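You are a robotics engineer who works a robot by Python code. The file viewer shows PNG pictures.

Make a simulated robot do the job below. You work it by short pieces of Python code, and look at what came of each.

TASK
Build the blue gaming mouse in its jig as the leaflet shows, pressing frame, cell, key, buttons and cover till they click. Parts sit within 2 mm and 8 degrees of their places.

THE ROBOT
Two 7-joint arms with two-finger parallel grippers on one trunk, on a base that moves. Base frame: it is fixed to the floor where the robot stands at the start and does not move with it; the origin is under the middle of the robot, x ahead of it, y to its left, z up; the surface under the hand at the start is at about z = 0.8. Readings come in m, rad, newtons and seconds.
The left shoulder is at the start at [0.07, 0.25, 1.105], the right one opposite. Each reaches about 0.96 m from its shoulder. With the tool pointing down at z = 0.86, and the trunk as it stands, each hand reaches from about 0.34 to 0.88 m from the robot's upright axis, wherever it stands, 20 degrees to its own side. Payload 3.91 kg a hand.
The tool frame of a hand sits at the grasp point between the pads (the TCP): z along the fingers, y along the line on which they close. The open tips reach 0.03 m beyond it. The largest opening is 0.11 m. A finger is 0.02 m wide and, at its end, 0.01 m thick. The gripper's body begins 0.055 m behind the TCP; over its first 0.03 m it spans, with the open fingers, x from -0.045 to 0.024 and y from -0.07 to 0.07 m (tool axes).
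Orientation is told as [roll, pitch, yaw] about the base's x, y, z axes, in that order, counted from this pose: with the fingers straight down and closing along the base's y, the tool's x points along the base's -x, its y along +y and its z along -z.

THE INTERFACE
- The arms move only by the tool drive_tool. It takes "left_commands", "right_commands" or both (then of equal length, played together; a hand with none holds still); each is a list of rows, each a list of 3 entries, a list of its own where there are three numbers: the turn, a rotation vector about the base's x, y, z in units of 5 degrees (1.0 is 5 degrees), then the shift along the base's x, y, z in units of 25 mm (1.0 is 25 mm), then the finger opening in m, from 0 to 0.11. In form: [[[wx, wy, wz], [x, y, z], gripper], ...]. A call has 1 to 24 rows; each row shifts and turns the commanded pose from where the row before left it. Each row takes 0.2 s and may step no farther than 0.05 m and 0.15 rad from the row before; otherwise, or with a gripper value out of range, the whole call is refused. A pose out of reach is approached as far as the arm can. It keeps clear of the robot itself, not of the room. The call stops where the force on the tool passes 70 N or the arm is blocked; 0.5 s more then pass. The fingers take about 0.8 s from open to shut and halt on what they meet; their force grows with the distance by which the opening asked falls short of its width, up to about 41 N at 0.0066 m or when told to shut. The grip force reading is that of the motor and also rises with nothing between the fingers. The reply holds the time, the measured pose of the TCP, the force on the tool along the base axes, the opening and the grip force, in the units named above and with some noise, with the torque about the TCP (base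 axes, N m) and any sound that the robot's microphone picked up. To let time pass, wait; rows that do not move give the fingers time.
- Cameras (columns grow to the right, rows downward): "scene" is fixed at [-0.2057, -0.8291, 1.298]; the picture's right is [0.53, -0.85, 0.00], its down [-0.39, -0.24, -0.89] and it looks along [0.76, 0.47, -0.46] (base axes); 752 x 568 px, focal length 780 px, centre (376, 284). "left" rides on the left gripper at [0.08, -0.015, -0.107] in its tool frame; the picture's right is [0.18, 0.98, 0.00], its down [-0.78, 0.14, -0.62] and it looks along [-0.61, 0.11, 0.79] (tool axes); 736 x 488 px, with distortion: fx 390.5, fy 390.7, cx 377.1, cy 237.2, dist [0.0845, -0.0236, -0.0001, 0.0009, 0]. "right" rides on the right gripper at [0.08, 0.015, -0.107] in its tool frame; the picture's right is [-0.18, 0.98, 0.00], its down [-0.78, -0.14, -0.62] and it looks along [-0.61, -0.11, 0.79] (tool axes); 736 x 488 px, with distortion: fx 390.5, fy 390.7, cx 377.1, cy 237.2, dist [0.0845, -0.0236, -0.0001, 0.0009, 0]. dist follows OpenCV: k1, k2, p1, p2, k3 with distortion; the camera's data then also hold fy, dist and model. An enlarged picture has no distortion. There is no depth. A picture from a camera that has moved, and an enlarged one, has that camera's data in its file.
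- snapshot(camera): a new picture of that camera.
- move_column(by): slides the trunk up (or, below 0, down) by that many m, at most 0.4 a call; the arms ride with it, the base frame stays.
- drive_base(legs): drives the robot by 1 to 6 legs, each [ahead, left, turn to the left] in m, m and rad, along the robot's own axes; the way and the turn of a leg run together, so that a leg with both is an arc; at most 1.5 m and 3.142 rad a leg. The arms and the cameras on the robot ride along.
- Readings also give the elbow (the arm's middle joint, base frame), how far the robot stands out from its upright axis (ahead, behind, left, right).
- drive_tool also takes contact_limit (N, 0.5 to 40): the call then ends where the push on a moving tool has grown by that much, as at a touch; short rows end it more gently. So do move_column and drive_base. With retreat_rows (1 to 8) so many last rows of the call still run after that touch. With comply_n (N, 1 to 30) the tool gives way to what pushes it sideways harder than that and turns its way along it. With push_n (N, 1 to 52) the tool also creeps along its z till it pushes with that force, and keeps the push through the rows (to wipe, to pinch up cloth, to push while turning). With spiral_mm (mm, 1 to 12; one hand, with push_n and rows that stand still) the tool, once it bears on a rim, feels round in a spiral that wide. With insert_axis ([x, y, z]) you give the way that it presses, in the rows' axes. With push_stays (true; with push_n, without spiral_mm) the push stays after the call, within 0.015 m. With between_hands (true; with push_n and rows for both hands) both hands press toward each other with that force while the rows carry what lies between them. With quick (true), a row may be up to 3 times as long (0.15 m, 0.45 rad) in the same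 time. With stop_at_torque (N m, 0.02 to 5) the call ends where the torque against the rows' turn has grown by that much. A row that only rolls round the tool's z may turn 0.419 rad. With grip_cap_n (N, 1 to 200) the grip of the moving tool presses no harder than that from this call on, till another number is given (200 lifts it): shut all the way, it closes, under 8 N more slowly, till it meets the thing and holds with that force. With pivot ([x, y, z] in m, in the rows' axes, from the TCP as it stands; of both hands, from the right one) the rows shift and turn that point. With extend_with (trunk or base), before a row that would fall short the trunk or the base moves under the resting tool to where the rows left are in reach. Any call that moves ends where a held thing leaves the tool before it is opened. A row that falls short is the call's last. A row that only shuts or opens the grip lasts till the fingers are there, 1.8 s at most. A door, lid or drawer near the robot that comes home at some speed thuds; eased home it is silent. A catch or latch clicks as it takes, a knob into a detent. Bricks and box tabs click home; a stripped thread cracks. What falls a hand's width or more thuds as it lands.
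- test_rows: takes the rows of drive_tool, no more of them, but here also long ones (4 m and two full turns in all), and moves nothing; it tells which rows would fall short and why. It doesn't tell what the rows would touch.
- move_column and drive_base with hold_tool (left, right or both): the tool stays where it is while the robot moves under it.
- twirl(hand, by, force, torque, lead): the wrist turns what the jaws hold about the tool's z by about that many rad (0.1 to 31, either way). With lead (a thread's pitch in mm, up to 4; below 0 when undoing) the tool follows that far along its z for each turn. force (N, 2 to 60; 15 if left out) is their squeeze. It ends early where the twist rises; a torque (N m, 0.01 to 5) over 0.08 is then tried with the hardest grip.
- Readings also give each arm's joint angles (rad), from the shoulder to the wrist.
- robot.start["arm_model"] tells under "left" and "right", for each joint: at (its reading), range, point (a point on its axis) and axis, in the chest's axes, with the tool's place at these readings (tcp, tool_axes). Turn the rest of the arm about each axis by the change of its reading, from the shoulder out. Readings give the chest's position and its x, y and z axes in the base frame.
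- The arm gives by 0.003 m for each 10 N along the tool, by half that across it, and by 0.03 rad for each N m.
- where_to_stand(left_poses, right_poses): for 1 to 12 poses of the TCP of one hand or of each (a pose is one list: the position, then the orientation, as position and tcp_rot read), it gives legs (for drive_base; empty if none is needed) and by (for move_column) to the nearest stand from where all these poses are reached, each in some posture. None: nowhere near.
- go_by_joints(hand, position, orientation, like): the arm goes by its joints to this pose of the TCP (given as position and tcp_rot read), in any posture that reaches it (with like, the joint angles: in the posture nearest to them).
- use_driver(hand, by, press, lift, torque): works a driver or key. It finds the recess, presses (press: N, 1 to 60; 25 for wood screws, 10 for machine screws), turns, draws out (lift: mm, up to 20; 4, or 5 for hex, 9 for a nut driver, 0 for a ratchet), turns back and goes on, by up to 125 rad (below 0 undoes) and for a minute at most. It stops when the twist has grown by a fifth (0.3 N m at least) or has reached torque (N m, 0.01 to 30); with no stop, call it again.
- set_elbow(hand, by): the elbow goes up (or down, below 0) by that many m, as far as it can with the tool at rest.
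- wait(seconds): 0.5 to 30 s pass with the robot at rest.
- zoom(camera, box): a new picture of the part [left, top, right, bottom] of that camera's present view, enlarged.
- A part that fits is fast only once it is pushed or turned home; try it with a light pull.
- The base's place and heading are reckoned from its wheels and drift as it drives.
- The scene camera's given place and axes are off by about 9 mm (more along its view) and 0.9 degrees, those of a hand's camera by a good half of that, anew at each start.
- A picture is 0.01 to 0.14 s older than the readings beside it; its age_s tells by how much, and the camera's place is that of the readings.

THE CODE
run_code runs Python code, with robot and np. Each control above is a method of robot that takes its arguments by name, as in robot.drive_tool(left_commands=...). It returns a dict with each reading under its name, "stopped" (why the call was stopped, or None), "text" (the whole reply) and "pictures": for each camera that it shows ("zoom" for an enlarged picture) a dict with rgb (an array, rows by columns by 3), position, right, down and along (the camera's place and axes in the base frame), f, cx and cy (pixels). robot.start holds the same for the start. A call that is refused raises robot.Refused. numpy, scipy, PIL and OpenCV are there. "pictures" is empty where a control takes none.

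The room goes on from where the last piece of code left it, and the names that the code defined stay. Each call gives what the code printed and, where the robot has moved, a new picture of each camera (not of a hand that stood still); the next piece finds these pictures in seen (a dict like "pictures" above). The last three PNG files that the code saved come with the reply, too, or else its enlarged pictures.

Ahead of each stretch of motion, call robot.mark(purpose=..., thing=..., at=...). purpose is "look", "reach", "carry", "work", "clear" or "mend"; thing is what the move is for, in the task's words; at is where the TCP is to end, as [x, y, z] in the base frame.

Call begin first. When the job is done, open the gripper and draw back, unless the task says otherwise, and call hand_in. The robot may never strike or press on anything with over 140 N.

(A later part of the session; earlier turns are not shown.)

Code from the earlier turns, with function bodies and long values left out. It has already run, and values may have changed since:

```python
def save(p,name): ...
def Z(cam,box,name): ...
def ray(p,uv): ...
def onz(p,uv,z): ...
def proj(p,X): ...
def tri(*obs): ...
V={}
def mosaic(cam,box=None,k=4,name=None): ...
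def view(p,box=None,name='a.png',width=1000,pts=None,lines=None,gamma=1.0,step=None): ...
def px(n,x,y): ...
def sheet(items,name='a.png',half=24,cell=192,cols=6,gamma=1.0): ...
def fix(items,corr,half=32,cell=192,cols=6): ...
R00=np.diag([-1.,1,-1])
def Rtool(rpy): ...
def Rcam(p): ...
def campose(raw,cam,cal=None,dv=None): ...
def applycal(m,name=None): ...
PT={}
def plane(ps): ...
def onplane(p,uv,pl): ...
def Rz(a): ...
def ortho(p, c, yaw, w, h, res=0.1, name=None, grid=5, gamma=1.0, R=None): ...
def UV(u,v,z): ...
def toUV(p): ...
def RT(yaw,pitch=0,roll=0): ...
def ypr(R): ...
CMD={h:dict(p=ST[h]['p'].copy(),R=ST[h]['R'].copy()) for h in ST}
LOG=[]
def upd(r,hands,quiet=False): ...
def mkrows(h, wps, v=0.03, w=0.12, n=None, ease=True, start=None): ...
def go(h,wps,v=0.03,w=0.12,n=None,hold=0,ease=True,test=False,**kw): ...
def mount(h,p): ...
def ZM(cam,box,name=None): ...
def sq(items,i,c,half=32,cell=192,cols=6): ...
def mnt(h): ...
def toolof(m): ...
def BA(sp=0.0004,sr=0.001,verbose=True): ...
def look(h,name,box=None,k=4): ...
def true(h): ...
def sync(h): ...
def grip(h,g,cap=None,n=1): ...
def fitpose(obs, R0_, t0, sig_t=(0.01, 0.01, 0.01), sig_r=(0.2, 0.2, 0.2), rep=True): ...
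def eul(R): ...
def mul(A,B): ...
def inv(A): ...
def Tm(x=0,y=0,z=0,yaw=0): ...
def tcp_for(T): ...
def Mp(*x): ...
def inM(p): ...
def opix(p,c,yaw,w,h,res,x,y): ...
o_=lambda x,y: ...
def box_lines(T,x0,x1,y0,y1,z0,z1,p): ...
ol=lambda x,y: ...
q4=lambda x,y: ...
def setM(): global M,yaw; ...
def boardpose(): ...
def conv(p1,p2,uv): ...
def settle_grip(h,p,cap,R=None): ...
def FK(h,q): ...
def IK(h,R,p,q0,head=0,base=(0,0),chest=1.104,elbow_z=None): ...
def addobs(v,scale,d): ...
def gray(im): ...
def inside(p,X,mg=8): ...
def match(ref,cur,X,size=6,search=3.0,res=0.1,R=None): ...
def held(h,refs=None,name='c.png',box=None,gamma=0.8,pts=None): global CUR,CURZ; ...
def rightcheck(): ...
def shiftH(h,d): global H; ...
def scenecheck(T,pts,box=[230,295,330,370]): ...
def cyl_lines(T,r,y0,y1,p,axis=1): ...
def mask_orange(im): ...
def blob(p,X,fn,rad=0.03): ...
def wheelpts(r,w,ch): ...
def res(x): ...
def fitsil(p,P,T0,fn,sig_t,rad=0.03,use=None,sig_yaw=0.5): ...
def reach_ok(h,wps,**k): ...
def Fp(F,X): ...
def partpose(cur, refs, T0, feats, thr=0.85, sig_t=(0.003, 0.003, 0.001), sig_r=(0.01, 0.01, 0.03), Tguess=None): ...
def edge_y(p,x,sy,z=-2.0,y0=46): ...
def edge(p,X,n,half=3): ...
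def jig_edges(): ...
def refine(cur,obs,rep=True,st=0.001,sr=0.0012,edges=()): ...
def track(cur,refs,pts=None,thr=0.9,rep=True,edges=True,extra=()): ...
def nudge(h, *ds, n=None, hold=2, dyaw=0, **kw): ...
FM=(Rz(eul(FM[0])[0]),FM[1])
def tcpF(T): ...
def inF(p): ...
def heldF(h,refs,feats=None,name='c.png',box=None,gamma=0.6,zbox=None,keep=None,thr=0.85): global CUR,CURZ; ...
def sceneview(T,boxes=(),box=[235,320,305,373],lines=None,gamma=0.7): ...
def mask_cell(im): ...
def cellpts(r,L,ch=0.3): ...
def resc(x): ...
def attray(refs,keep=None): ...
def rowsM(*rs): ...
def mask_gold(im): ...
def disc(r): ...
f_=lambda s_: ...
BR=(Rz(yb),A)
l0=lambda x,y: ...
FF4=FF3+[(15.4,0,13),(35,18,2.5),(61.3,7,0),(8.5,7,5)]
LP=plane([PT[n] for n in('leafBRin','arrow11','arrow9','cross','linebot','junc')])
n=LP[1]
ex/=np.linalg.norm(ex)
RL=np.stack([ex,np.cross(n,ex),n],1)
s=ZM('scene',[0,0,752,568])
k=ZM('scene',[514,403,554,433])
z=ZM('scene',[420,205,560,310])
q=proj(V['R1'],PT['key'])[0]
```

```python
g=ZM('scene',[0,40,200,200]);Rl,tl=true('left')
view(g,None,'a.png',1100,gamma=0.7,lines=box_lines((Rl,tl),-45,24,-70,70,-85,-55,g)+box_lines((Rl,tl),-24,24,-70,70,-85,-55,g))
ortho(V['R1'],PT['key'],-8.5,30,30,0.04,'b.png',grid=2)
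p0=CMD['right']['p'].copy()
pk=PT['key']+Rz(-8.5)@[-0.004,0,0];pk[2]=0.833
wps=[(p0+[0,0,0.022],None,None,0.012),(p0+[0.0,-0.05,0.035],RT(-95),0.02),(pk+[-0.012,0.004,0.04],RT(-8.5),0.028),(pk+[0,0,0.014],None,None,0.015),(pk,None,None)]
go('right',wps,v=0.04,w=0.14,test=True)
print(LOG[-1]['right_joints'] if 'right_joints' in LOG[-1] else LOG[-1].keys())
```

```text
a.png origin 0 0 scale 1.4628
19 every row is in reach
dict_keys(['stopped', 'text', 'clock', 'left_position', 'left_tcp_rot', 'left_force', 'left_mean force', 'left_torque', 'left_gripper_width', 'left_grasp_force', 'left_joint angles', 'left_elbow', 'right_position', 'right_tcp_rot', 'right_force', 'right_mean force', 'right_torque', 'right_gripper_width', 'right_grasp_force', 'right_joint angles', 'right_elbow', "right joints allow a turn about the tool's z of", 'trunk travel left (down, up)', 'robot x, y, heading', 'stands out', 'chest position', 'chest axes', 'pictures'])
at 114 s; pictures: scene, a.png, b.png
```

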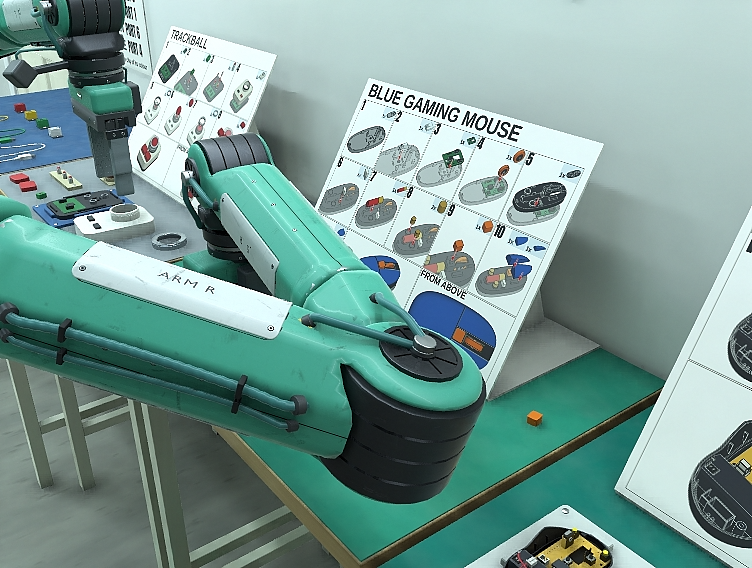

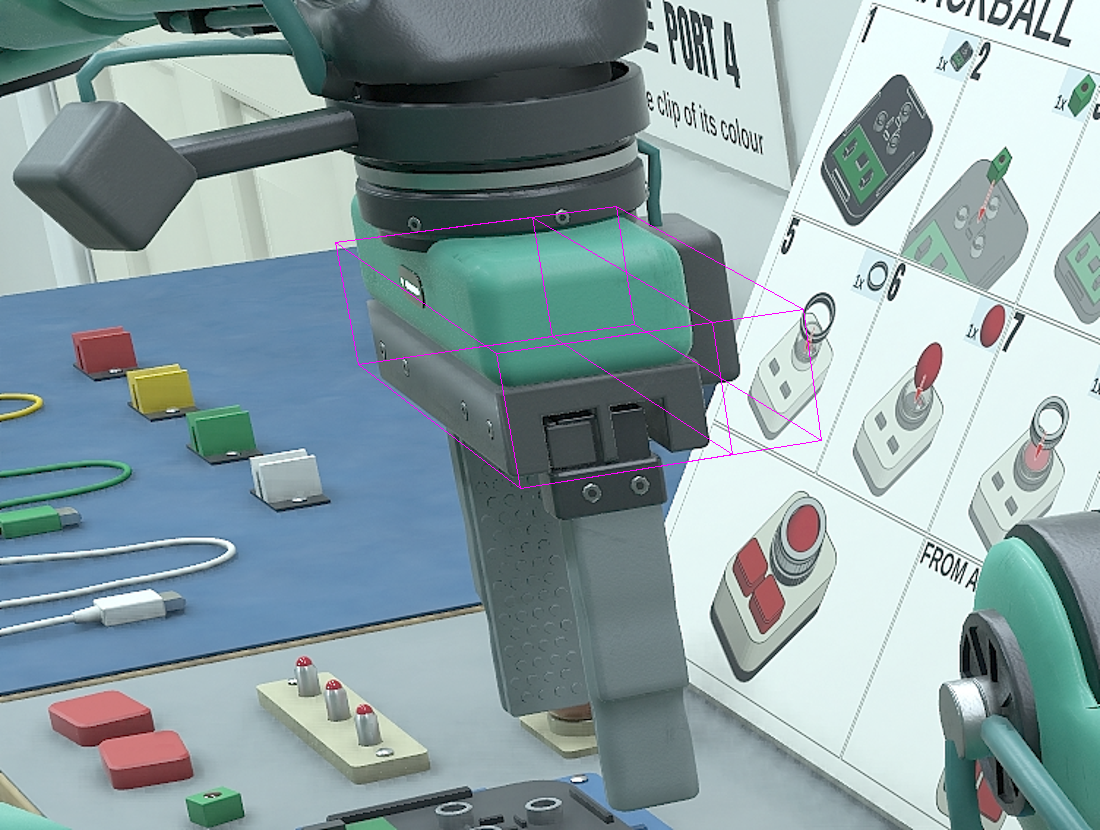

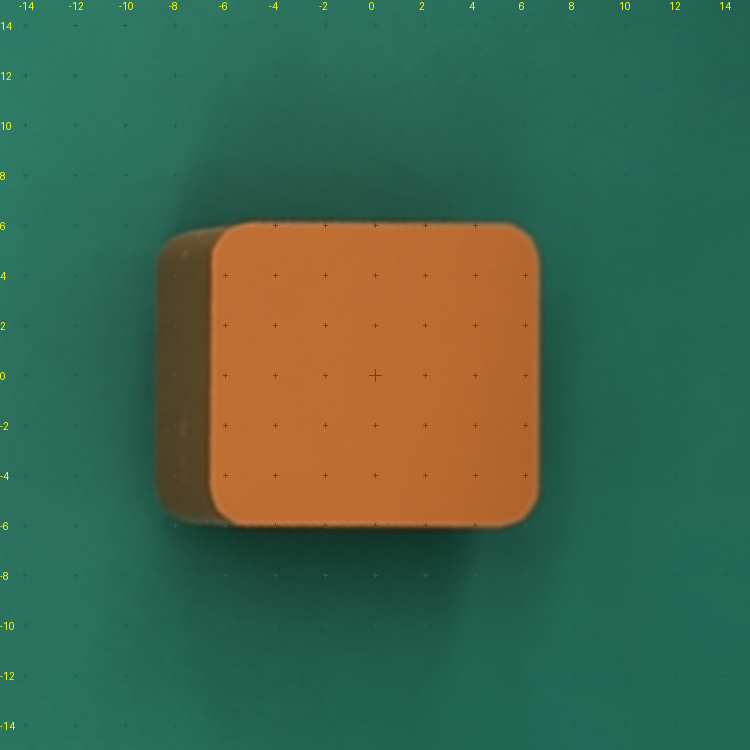

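```python
robot.mark(purpose='reach',thing='key',at=pk.tolist())
wps=[(p0+[0,0,0.020],None,None,0.012),(p0+[0.01,-0.04,0.033],RT(-98),0.018),(pk+[-0.012,0.012,0.04],RT(-11),0.026),(pk+[0,0,0.016],RT(-8.5),None,0.018),(pk+[0,0,0.0015],None,None,0.012)]
reach_ok('right',wps,v=0.04,w=0.135)
r=go('right',wps,v=0.04,w=0.135)
print(r['right_joint angles'])
R,t=sync('right');print('err',Rz(-8.5).T@(t-pk)*1000,ypr(R))
a=ZM('right',[300,125,450,225]);TK=(Rz(-8.5),PT['key']-[0,0,0.0086])
view(a,None,'a.png',1000,gamma=0.7,lines=box_lines(TK,-6.6,6.6,-6.05,6.05,0,8.6,a))
b=ZM('scene',[504,390,564,435]);view(b,None,'b.png',1000,gamma=0.7,lines=box_lines(TK,-6.6,6.6,-6.05,6.05,0,8.6,b)+box_lines((R,t),-9.6,9.6,-23.5,-13,10,30,b))
```

```text
right t 118.6 p [ 0.4431 -0.6154  0.8326] ypr [-8.42  0.17 -0.  ] F [-0.2, -0.6, -0.3] T [0.0, -0.05, 0.0] w 0.0247 gf 0.1
   >> None ["right joints allow a turn about the tool's z of: [5.76, -0.175]"]
[1.073, 1.197, -1.122, 1.613, -1.749, 1.559, -2.845]
err [-0.1412 -0.5026  0.0206] [-8.5676  0.2679  0.0251]
a.png origin 0 0 scale 1.3587
b.png origin 0 0 scale 1.3298
at 119 s; pictures: scene, right, a.png, b.png
```

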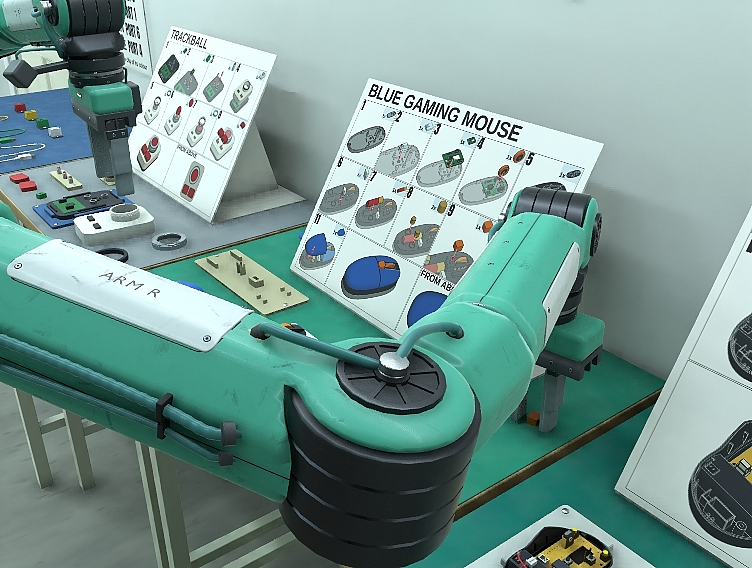

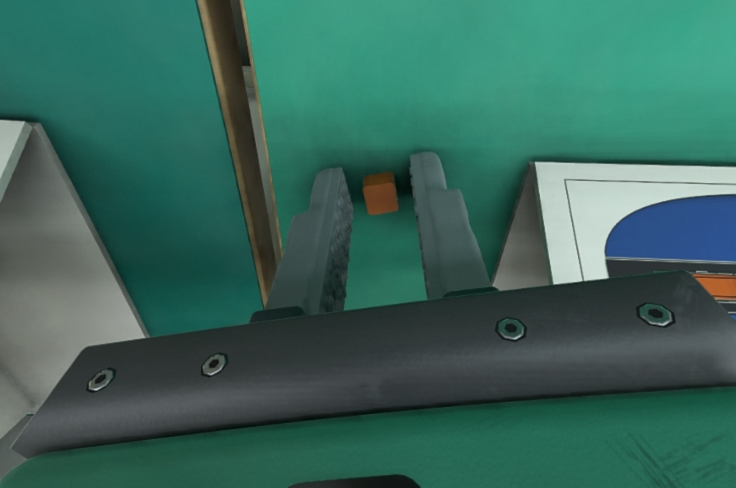

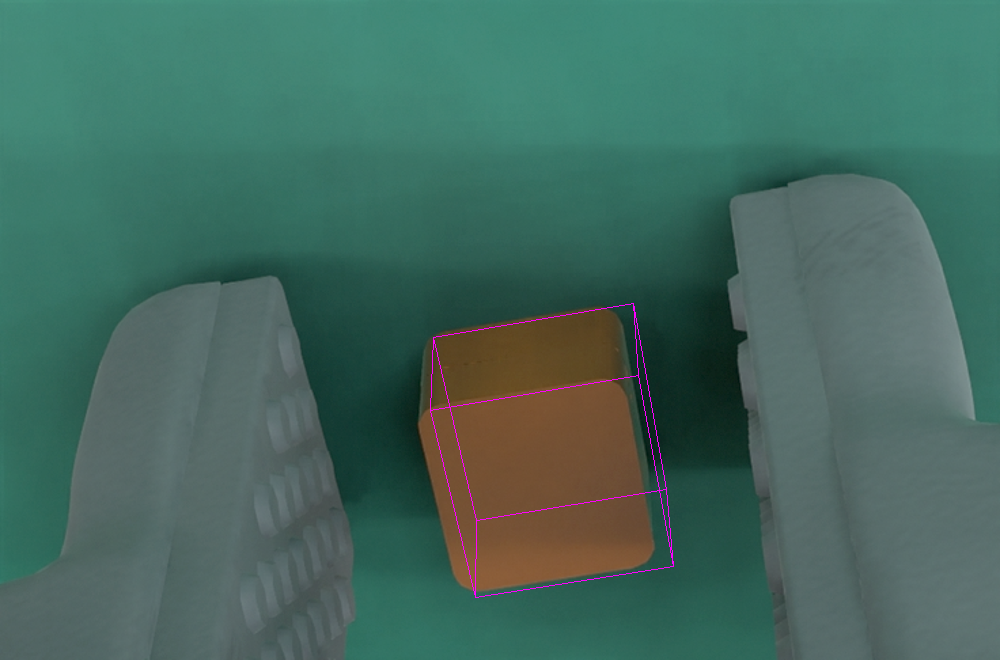

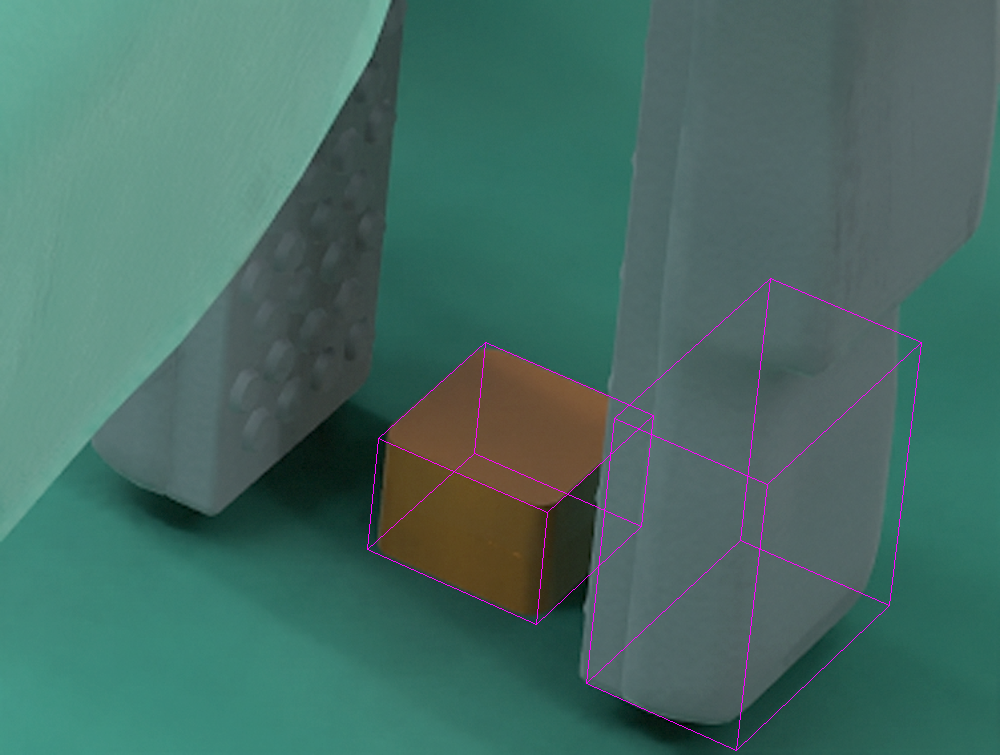

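```python
r=grip('right',0.0,cap=35)
R,t=sync('right')
a=ZM('right',[335,150,425,225])
H=mul(inv((R,t)),TK);H=(R00.T.copy(),np.array([H[1][0],0,H[1][2]]));print(H[1]*1000)
view(a,None,'a.png',1000,gamma=0.7,lines=box_lines(mul(toolof(a),H),-6.5,6.5,-6.0,6.0,0,8.6,a))
b=ZM('scene',[504,390,564,435]);view(b,None,'b.png',1000,gamma=0.7,lines=box_lines(mul((R,t),H),-6.5,6.5,-6.0,6.0,0,8.6,b))
```

```text
right t 119.5 p [ 0.4435 -0.615   0.8322] ypr [-8.54  0.06  0.06] F [-0.2, 0.3, 0.5] T [0.03, 0.04, -0.01] w 0.0113 gf 32.2
   >> None ['left_mean force: [-0.31, 0.01, 0.23]', 'right_mean force: [-0.12, 0.17, 0.14]', "right joints allow a turn about the tool's z of: [5.76, -0.175]"]
[-4.3852  0.     32.9769]
a.png origin 0 0 scale 1.3587
b.png origin 0 0 scale 1.3298
at 120 s; pictures: scene, right, a.png, b.png
```

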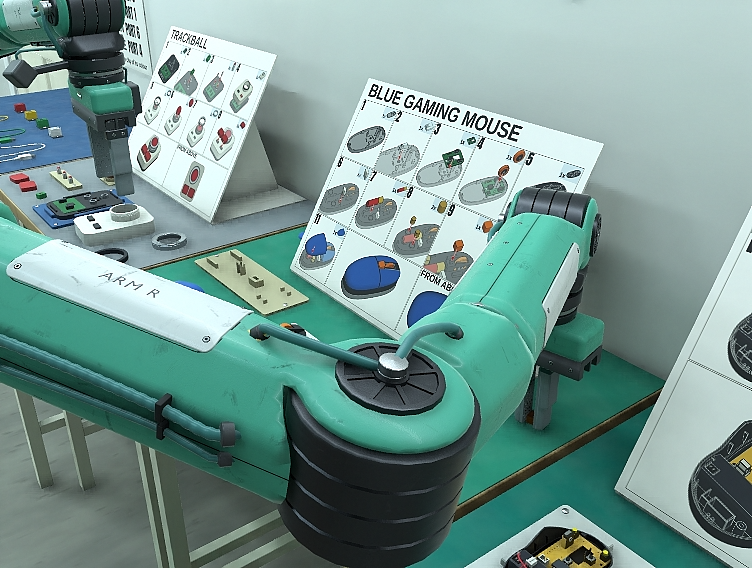

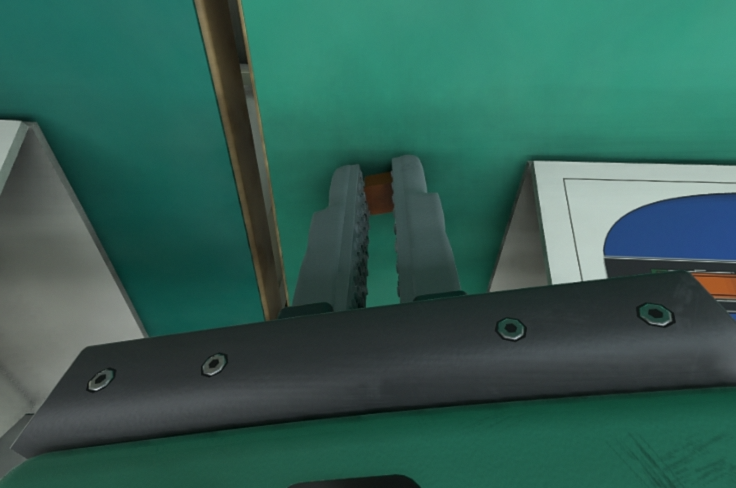

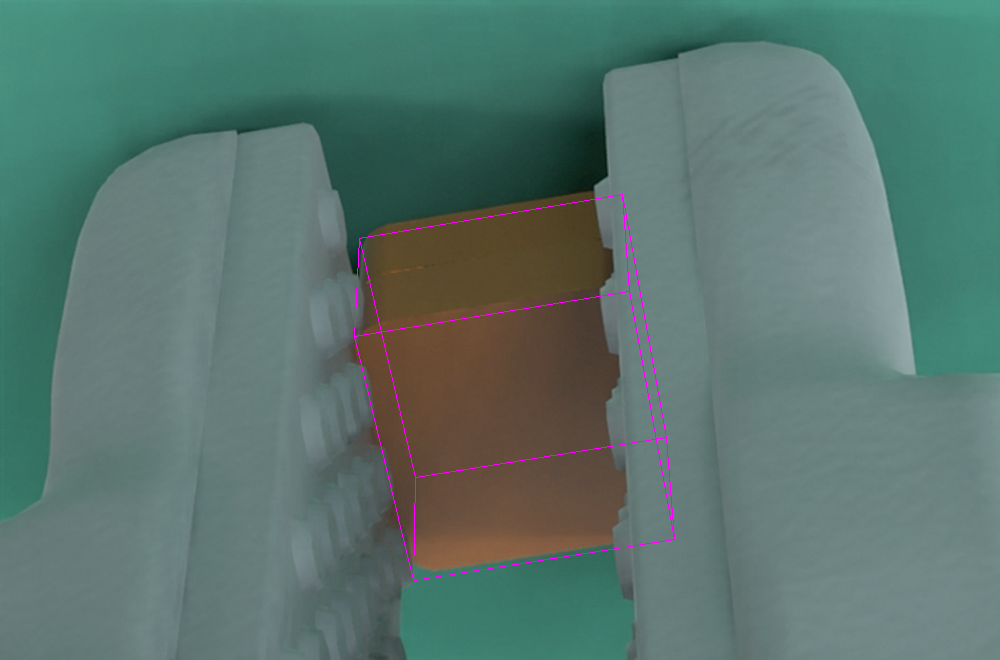

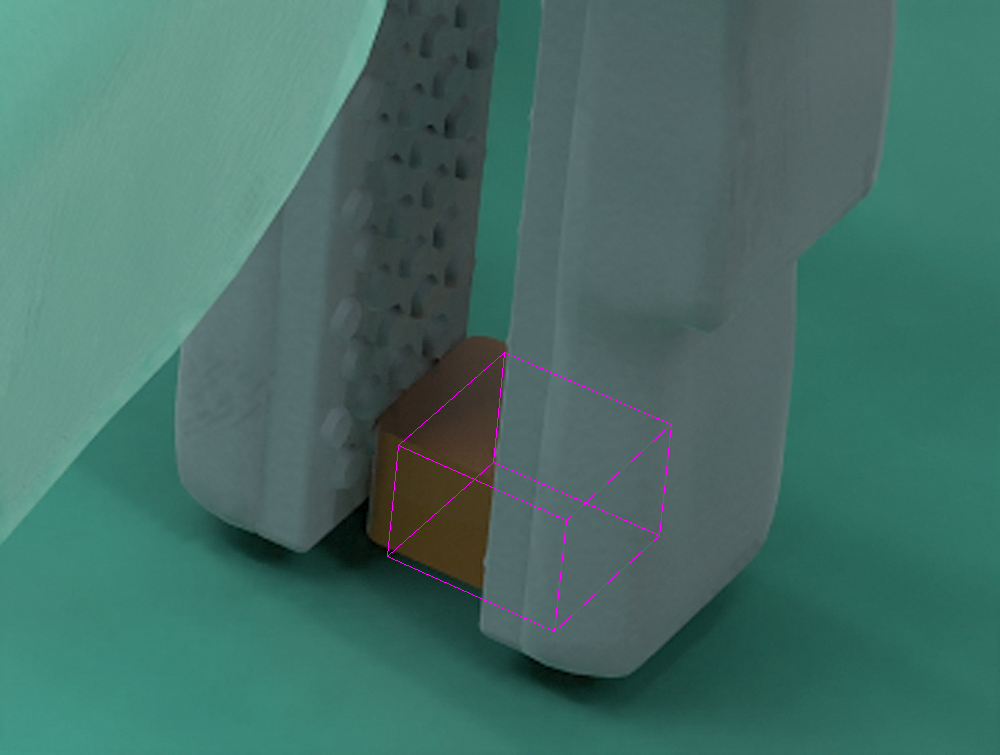

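```python
H=(H[0],np.array([-0.0040,0,0.033]))
Rt,pt=tcpF(Tm(15.4-0.5,0.1,17.5))
robot.mark(purpose='carry',thing='key',at=(pt-[0,0,0.008]).tolist())
p0=CMD['right']['p'].copy()
wps=[(p0+[-0.002,0.001,0.015],None,None,0.015),(p0+[-0.02,0.03,0.045],RT(-11),None),(pt+[-0.002,-0.02,0.013],Rt,None),(pt+[0,0,0.008],None,None,0.018),(pt,None,None,0.01)]
reach_ok('right',wps,v=0.04)
r=go('right',wps,v=0.04)
T=heldF('right',['R10','R11','L12','L13'],FF4,name='c.png',keep='R12')
view(CURZ,None,'c.png',1100,gamma=0.6,lines=box_lines(mul(FM,T),-6.5,6.5,-6,6,0,8.6,CURZ)+box_lines(FM,8.3,22.5,-7,7,9.5,9.5,CURZ))
l=ZM('left',[10,60,130,140]);view(l,None,'b.png',1100,gamma=0.6)
```

```text
right t 122.4 p [ 0.4009 -0.2898  0.8762] ypr [-20.51  -0.17  -0.17] F [0.1, -0.1, -1.0] T [0.0, 0.04, -0.02] w 0.0113 gf 32.6
   >> None ["right joints allow a turn about the tool's z of: [4.712, -1.222]"]
refine pts 4 edges 0 corr [ 0.01 -0.31  0.14  1.31 -0.16  0.02] maxres 1.6
held part in F: picture [14.3   2.45 18.59] [ 0.34  0.06 -0.29]  reported [12.97  2.11 18.56]
c.png origin 0 0 scale 1.4946
c.png origin 0 0 scale 1.4946
b.png origin 0 0 scale 1.4946
at 122 s; pictures: scene, right, c.png, b.png
```

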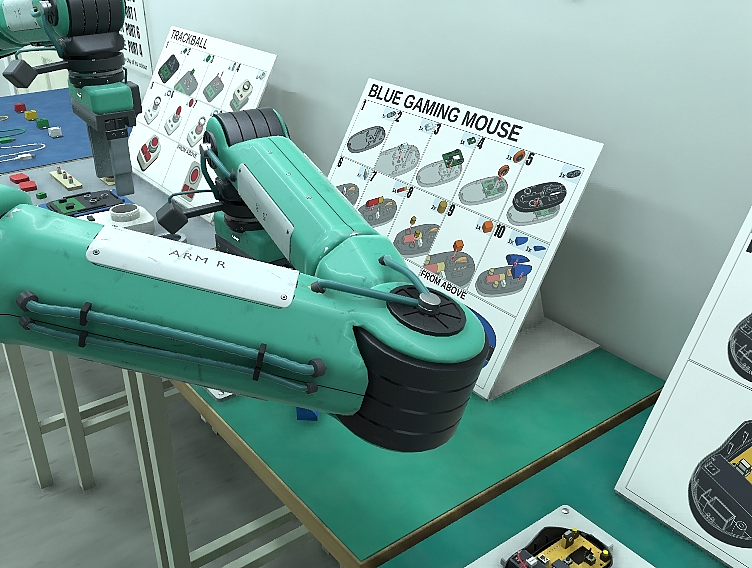

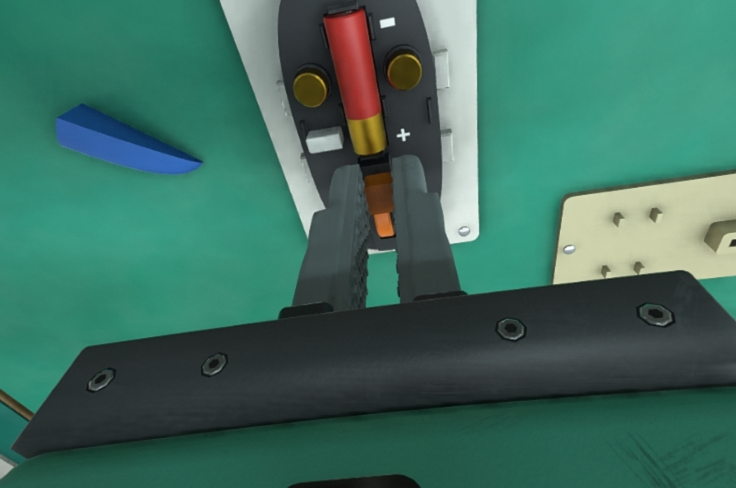

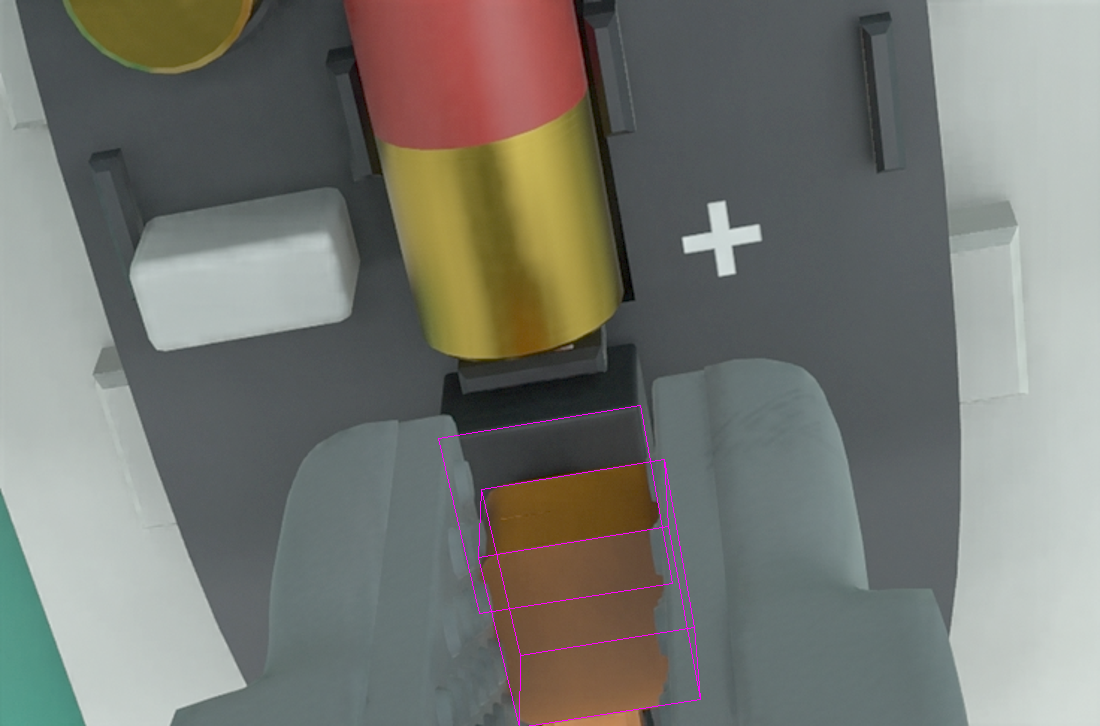

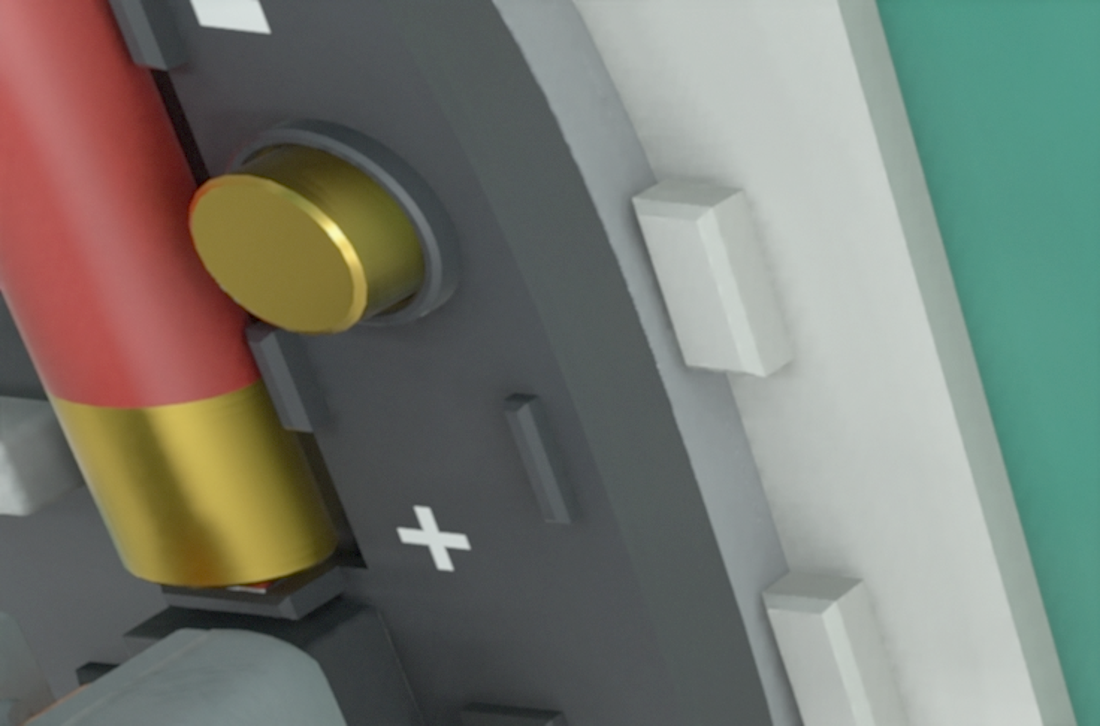

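```python
r=nudge('right',(0.7,-1.6,-2.0),(0.25,-0.55,-1.9),hold=1)
T=heldF('right',['R12','R10'],FF4,name='c.png')
view(CURZ,None,'c.png',1100,gamma=0.6,lines=box_lines(mul(FM,T),-6.5,6.5,-6,6,0,8.6,CURZ)+box_lines(FM,8.3,22.5,-7,7,9.5,9.5,CURZ))
l=ZM('left',[0,105,105,175]);view(l,None,'b.png',1100,gamma=0.6)
```

```text
right t 123.0 p [ 0.4017 -0.2939  0.8698] ypr [-20.51  -0.06  -0.17] F [0.5, -0.5, -0.6] T [-0.03, 0.01, 0.03] w 0.0113 gf 33.2
   >> None ["right joints allow a turn about the tool's z of: [4.712, -1.222]"]
refine pts 8 edges 0 corr [ 0.19  0.12  0.07 -0.65  0.32  0.2 ] maxres 0.7
held part in F: picture [15.59 -0.68 14.56] [ 0.41  0.07 -0.27]  reported [16.34 -0.77 14.38]
c.png origin 0 0 scale 1.4946
c.png origin 0 0 scale 1.4946
b.png origin 0 0 scale 1.4946
at 123 s; pictures: scene, right, c.png, b.png
```

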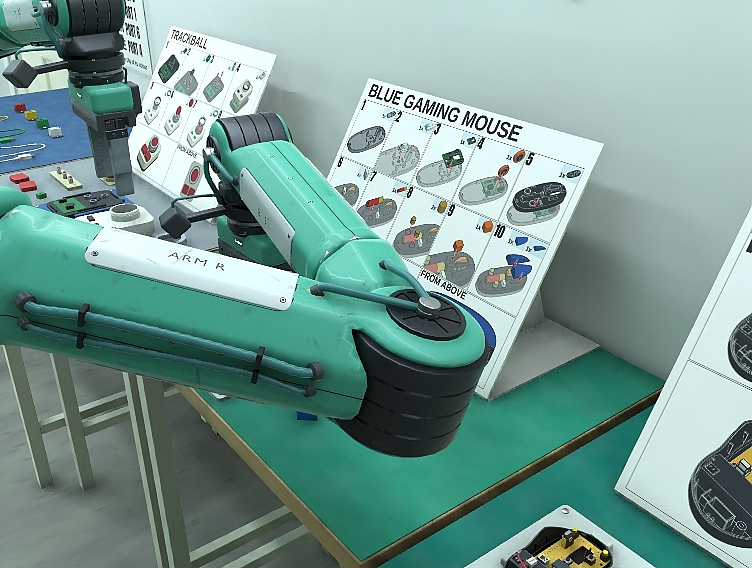

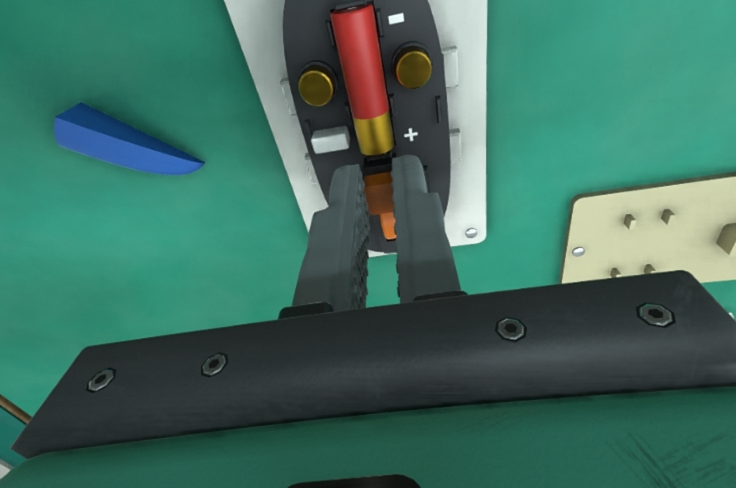

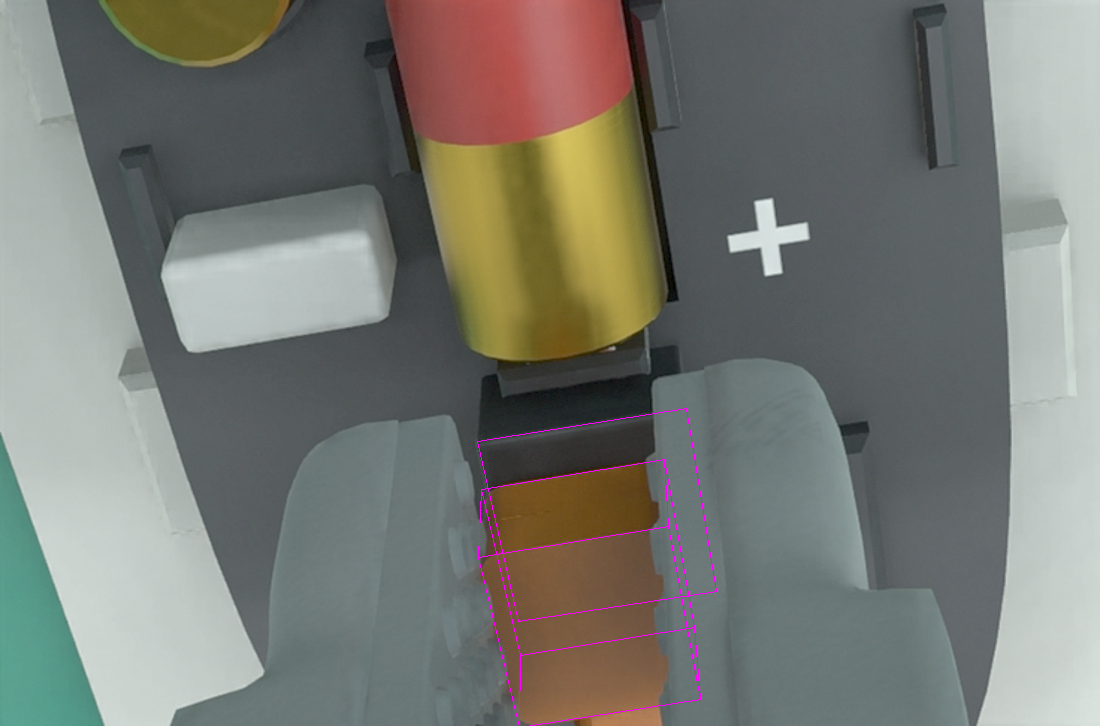

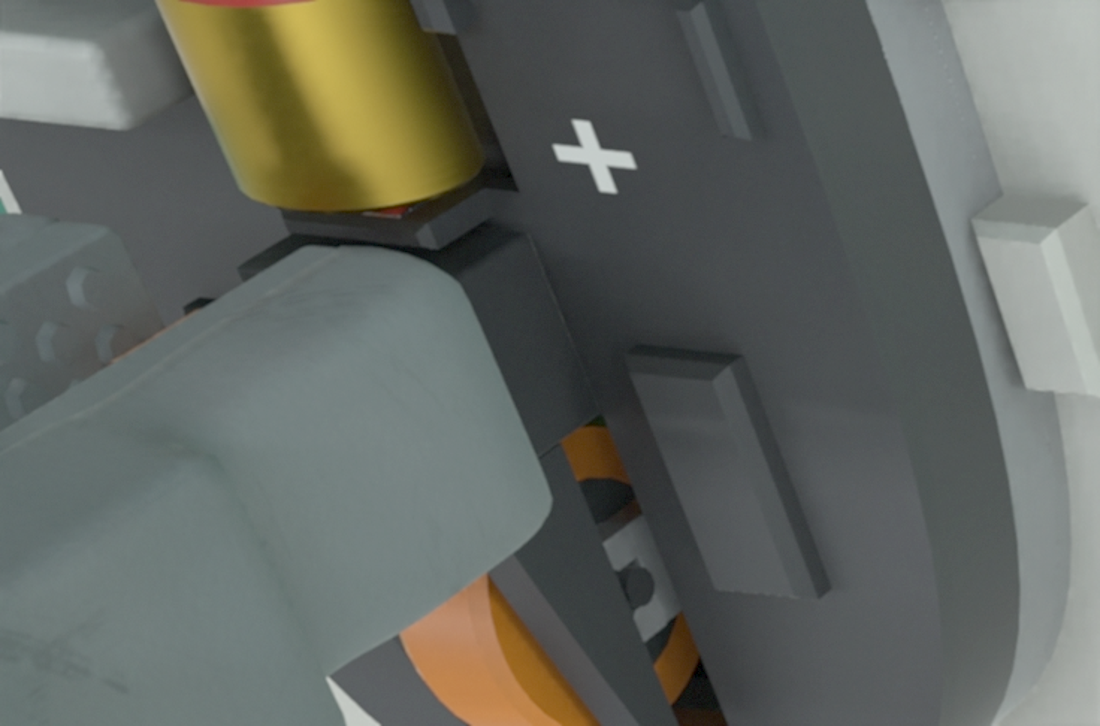

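```python
r=nudge('right',(-0.35,0.5,-0.8),(0,0,-2.3),(0,0,-2.2),hold=2,contact_limit=4)
T=heldF('right',['R12','R10'],FF4,name='c.png')
view(CURZ,None,'c.png',1100,gamma=0.6,lines=box_lines(mul(FM,T),-6.5,6.5,-6,6,0,8.6,CURZ)+box_lines(FM,8.3,22.5,-7,7,9.5,9.5,CURZ))
l=ZM('left',[0,105,105,175]);view(l,None,'b.png',1100,gamma=0.6)
```

```text
right t 124.2 p [ 0.4004 -0.2928  0.8675] ypr [-20.51  -0.23  -0.06] F [1.3, 0.5, 0.9] T [-0.05, -0.01, -0.02] w 0.0113 gf 33.3
   >> None ['left_mean force: [0.1, 0.1, 0.1]', 'right_mean force: [1.29, -0.19, 1.5]', "right joints allow a turn about the tool's z of: [4.712, -1.222]"]
refine pts 7 edges 0 corr [ 0.06 -0.05 -0.02 -0.06  0.01  0.4 ] maxres 0.6
held part in F: picture [15.14 -0.41 10.01] [ 0.33 -0.11 -0.23]  reported [15.19 -0.4   9.62]
c.png origin 0 0 scale 1.4946
c.png origin 0 0 scale 1.4946
b.png origin 0 0 scale 1.4946
at 124 s; pictures: scene, right, c.png, b.png
```

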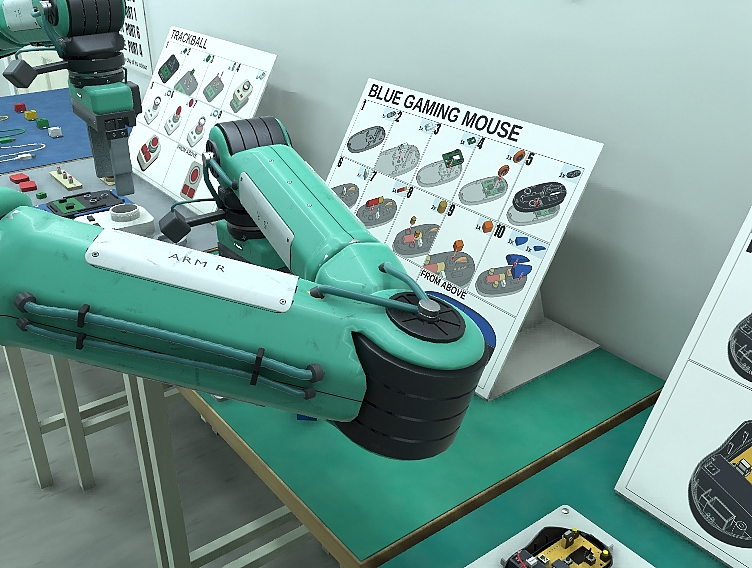

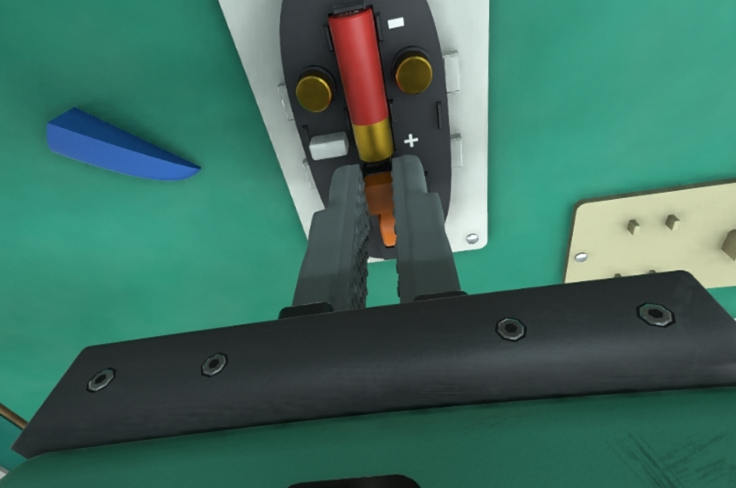

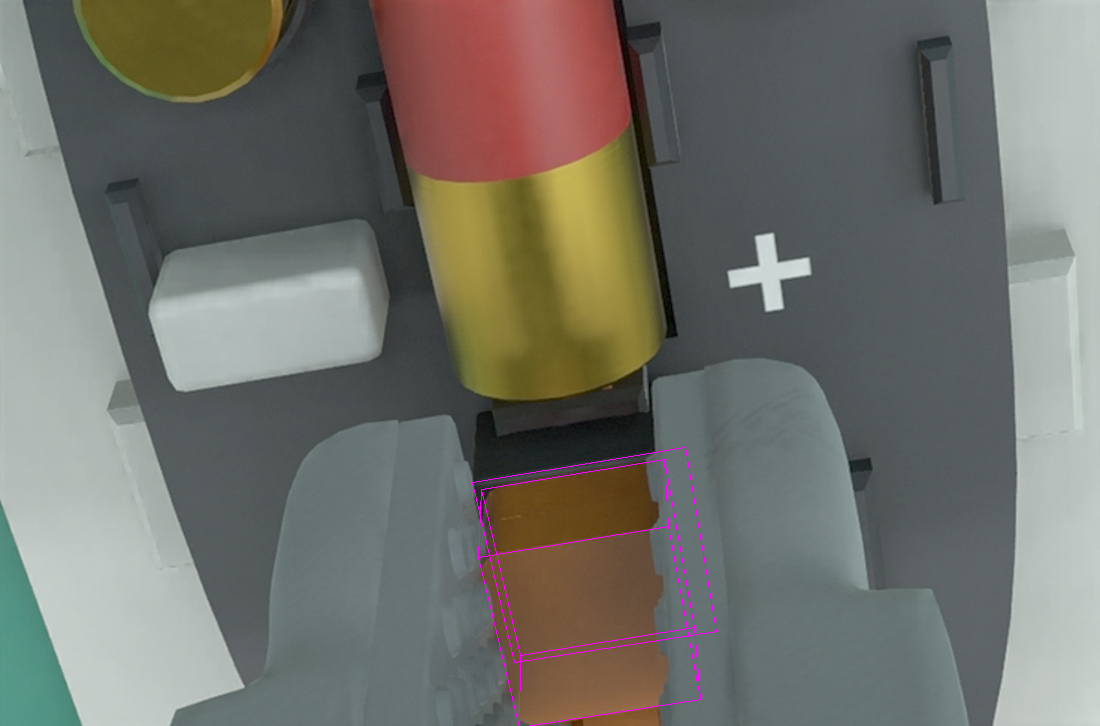

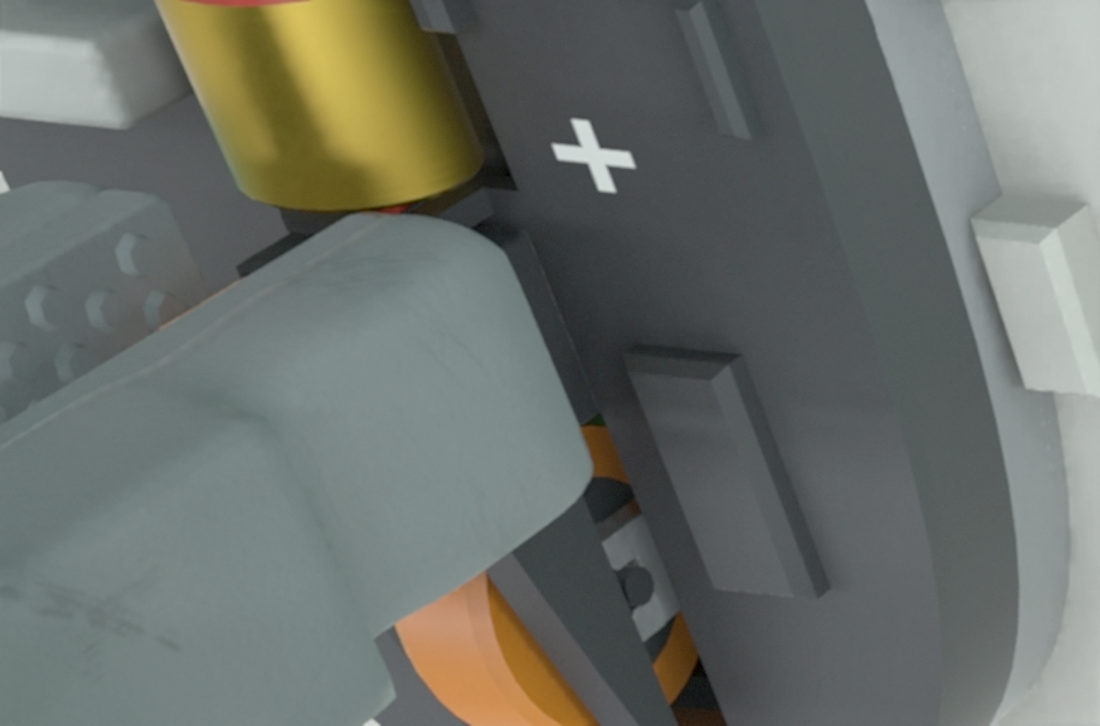

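```python
robot.mark(purpose='work',thing='key',at=(CMD['right']['p']-[0,0,0.001]).tolist())
r=nudge('right',(0.3,0.1,-2),(0,0,-2),(0,0,-1.5),(0,0,-1.5),hold=2,contact_limit=18)
T=heldF('right',['R12','R10'],FF4,name='c.png')
view(CURZ,None,'c.png',1100,gamma=0.6,lines=box_lines(mul(FM,T),-6.5,6.5,-6,6,0,8.6,CURZ)+box_lines(FM,8.3,22.5,-7,7,9.5,9.5,CURZ))
```

```text
right t 125.9 p [ 0.4024 -0.293   0.8659] ypr [-20.97  -0.17   0.06] F [-1.3, 0.0, 3.9] T [0.02, 0.04, -0.03] w 0.0113 gf 33.1
   >> stopped in row 6 (right hand): the force on the tool changed by as much as was asked; the commanded pose now lies on the row's line, as far along as the tool got ['left_mean force: [-0.23, 0.75, -0.15]', 'right_mean force: [-1.1, 0.77, 19.54]', "right joints allow a turn about the tool's z of: [4.712, -1.222]", 'heard: snap', "stopped in row 6 (right hand): the force on the tool changed by as much as was asked; the commanded pose now lies on the row's line, as far along as the tool got"]
refine pts 8 edges 0 corr [-0.09  0.39  2.16 -1.2   1.07  1.14] maxres 3.1
held part in F: picture [15.76 -0.25  8.91] [ 0.12 -0.17 -0.11]  reported [17.28 -0.97  7.79]
c.png origin 0 0 scale 1.4946
c.png origin 0 0 scale 1.4946
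at 126 s; pictures: scene, c.png
```

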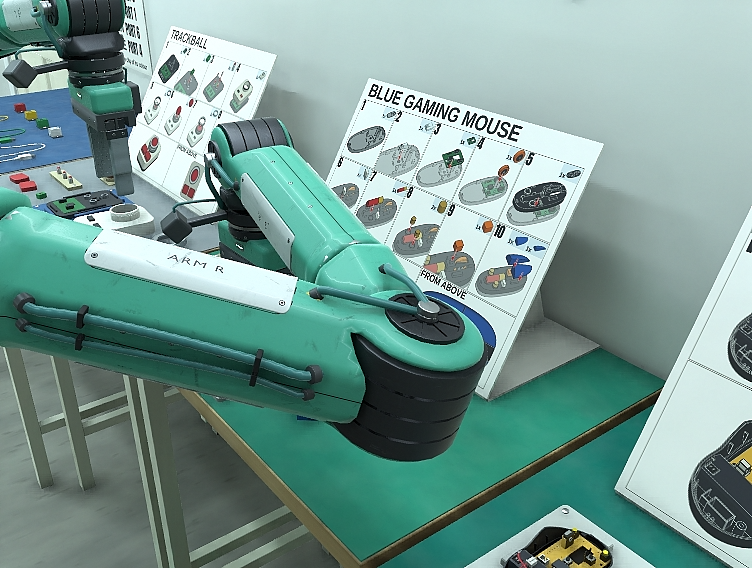

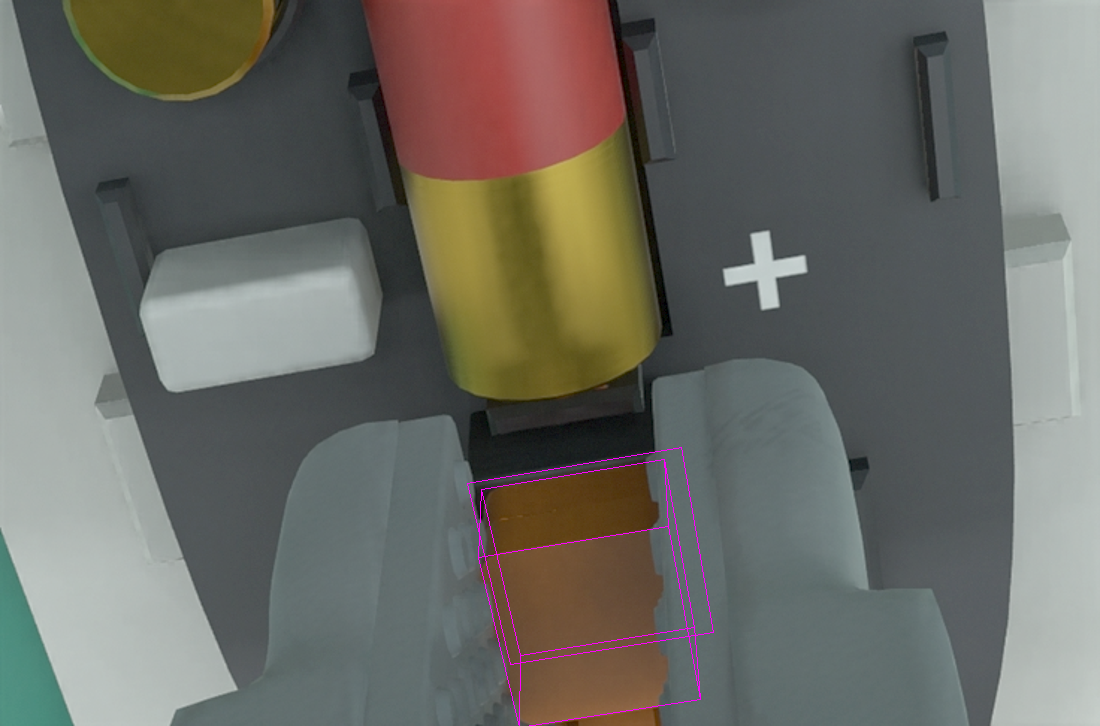

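```python
a=ZM('right',[35,85,215,205]);a.update({k:CUR[k] for k in('position','right','down','along')});V['R13b']=a
view(a,None,'a.png',1400,gamma=0.6)
a2=ZM('right',[150,140,210,190]);view(a2,None,'b.png',1000,gamma=0.6)
q=proj(V['S0'],Fp(BR,(25,-10,8)))[0];view(V['S0'],[q[0]-90,q[1]-80,q[0]+90,q[1]+90],'c.png',1000,gamma=0.7)
print(BR)
```

```text
a.png origin 0 0 scale 1.9022
b.png origin 0 0 scale 1.3587
c.png origin 1028 1203 scale 4.7059
(array([[ 0.8887, -0.4586,  0.    ],
       [ 0.4586,  0.8887,  0.    ],
       [ 0.    ,  0.    ,  1.    ]]), array([ 0.3203, -0.3996,  0.7997]))
at 126 s; pictures: a.png, b.png, c.png
```

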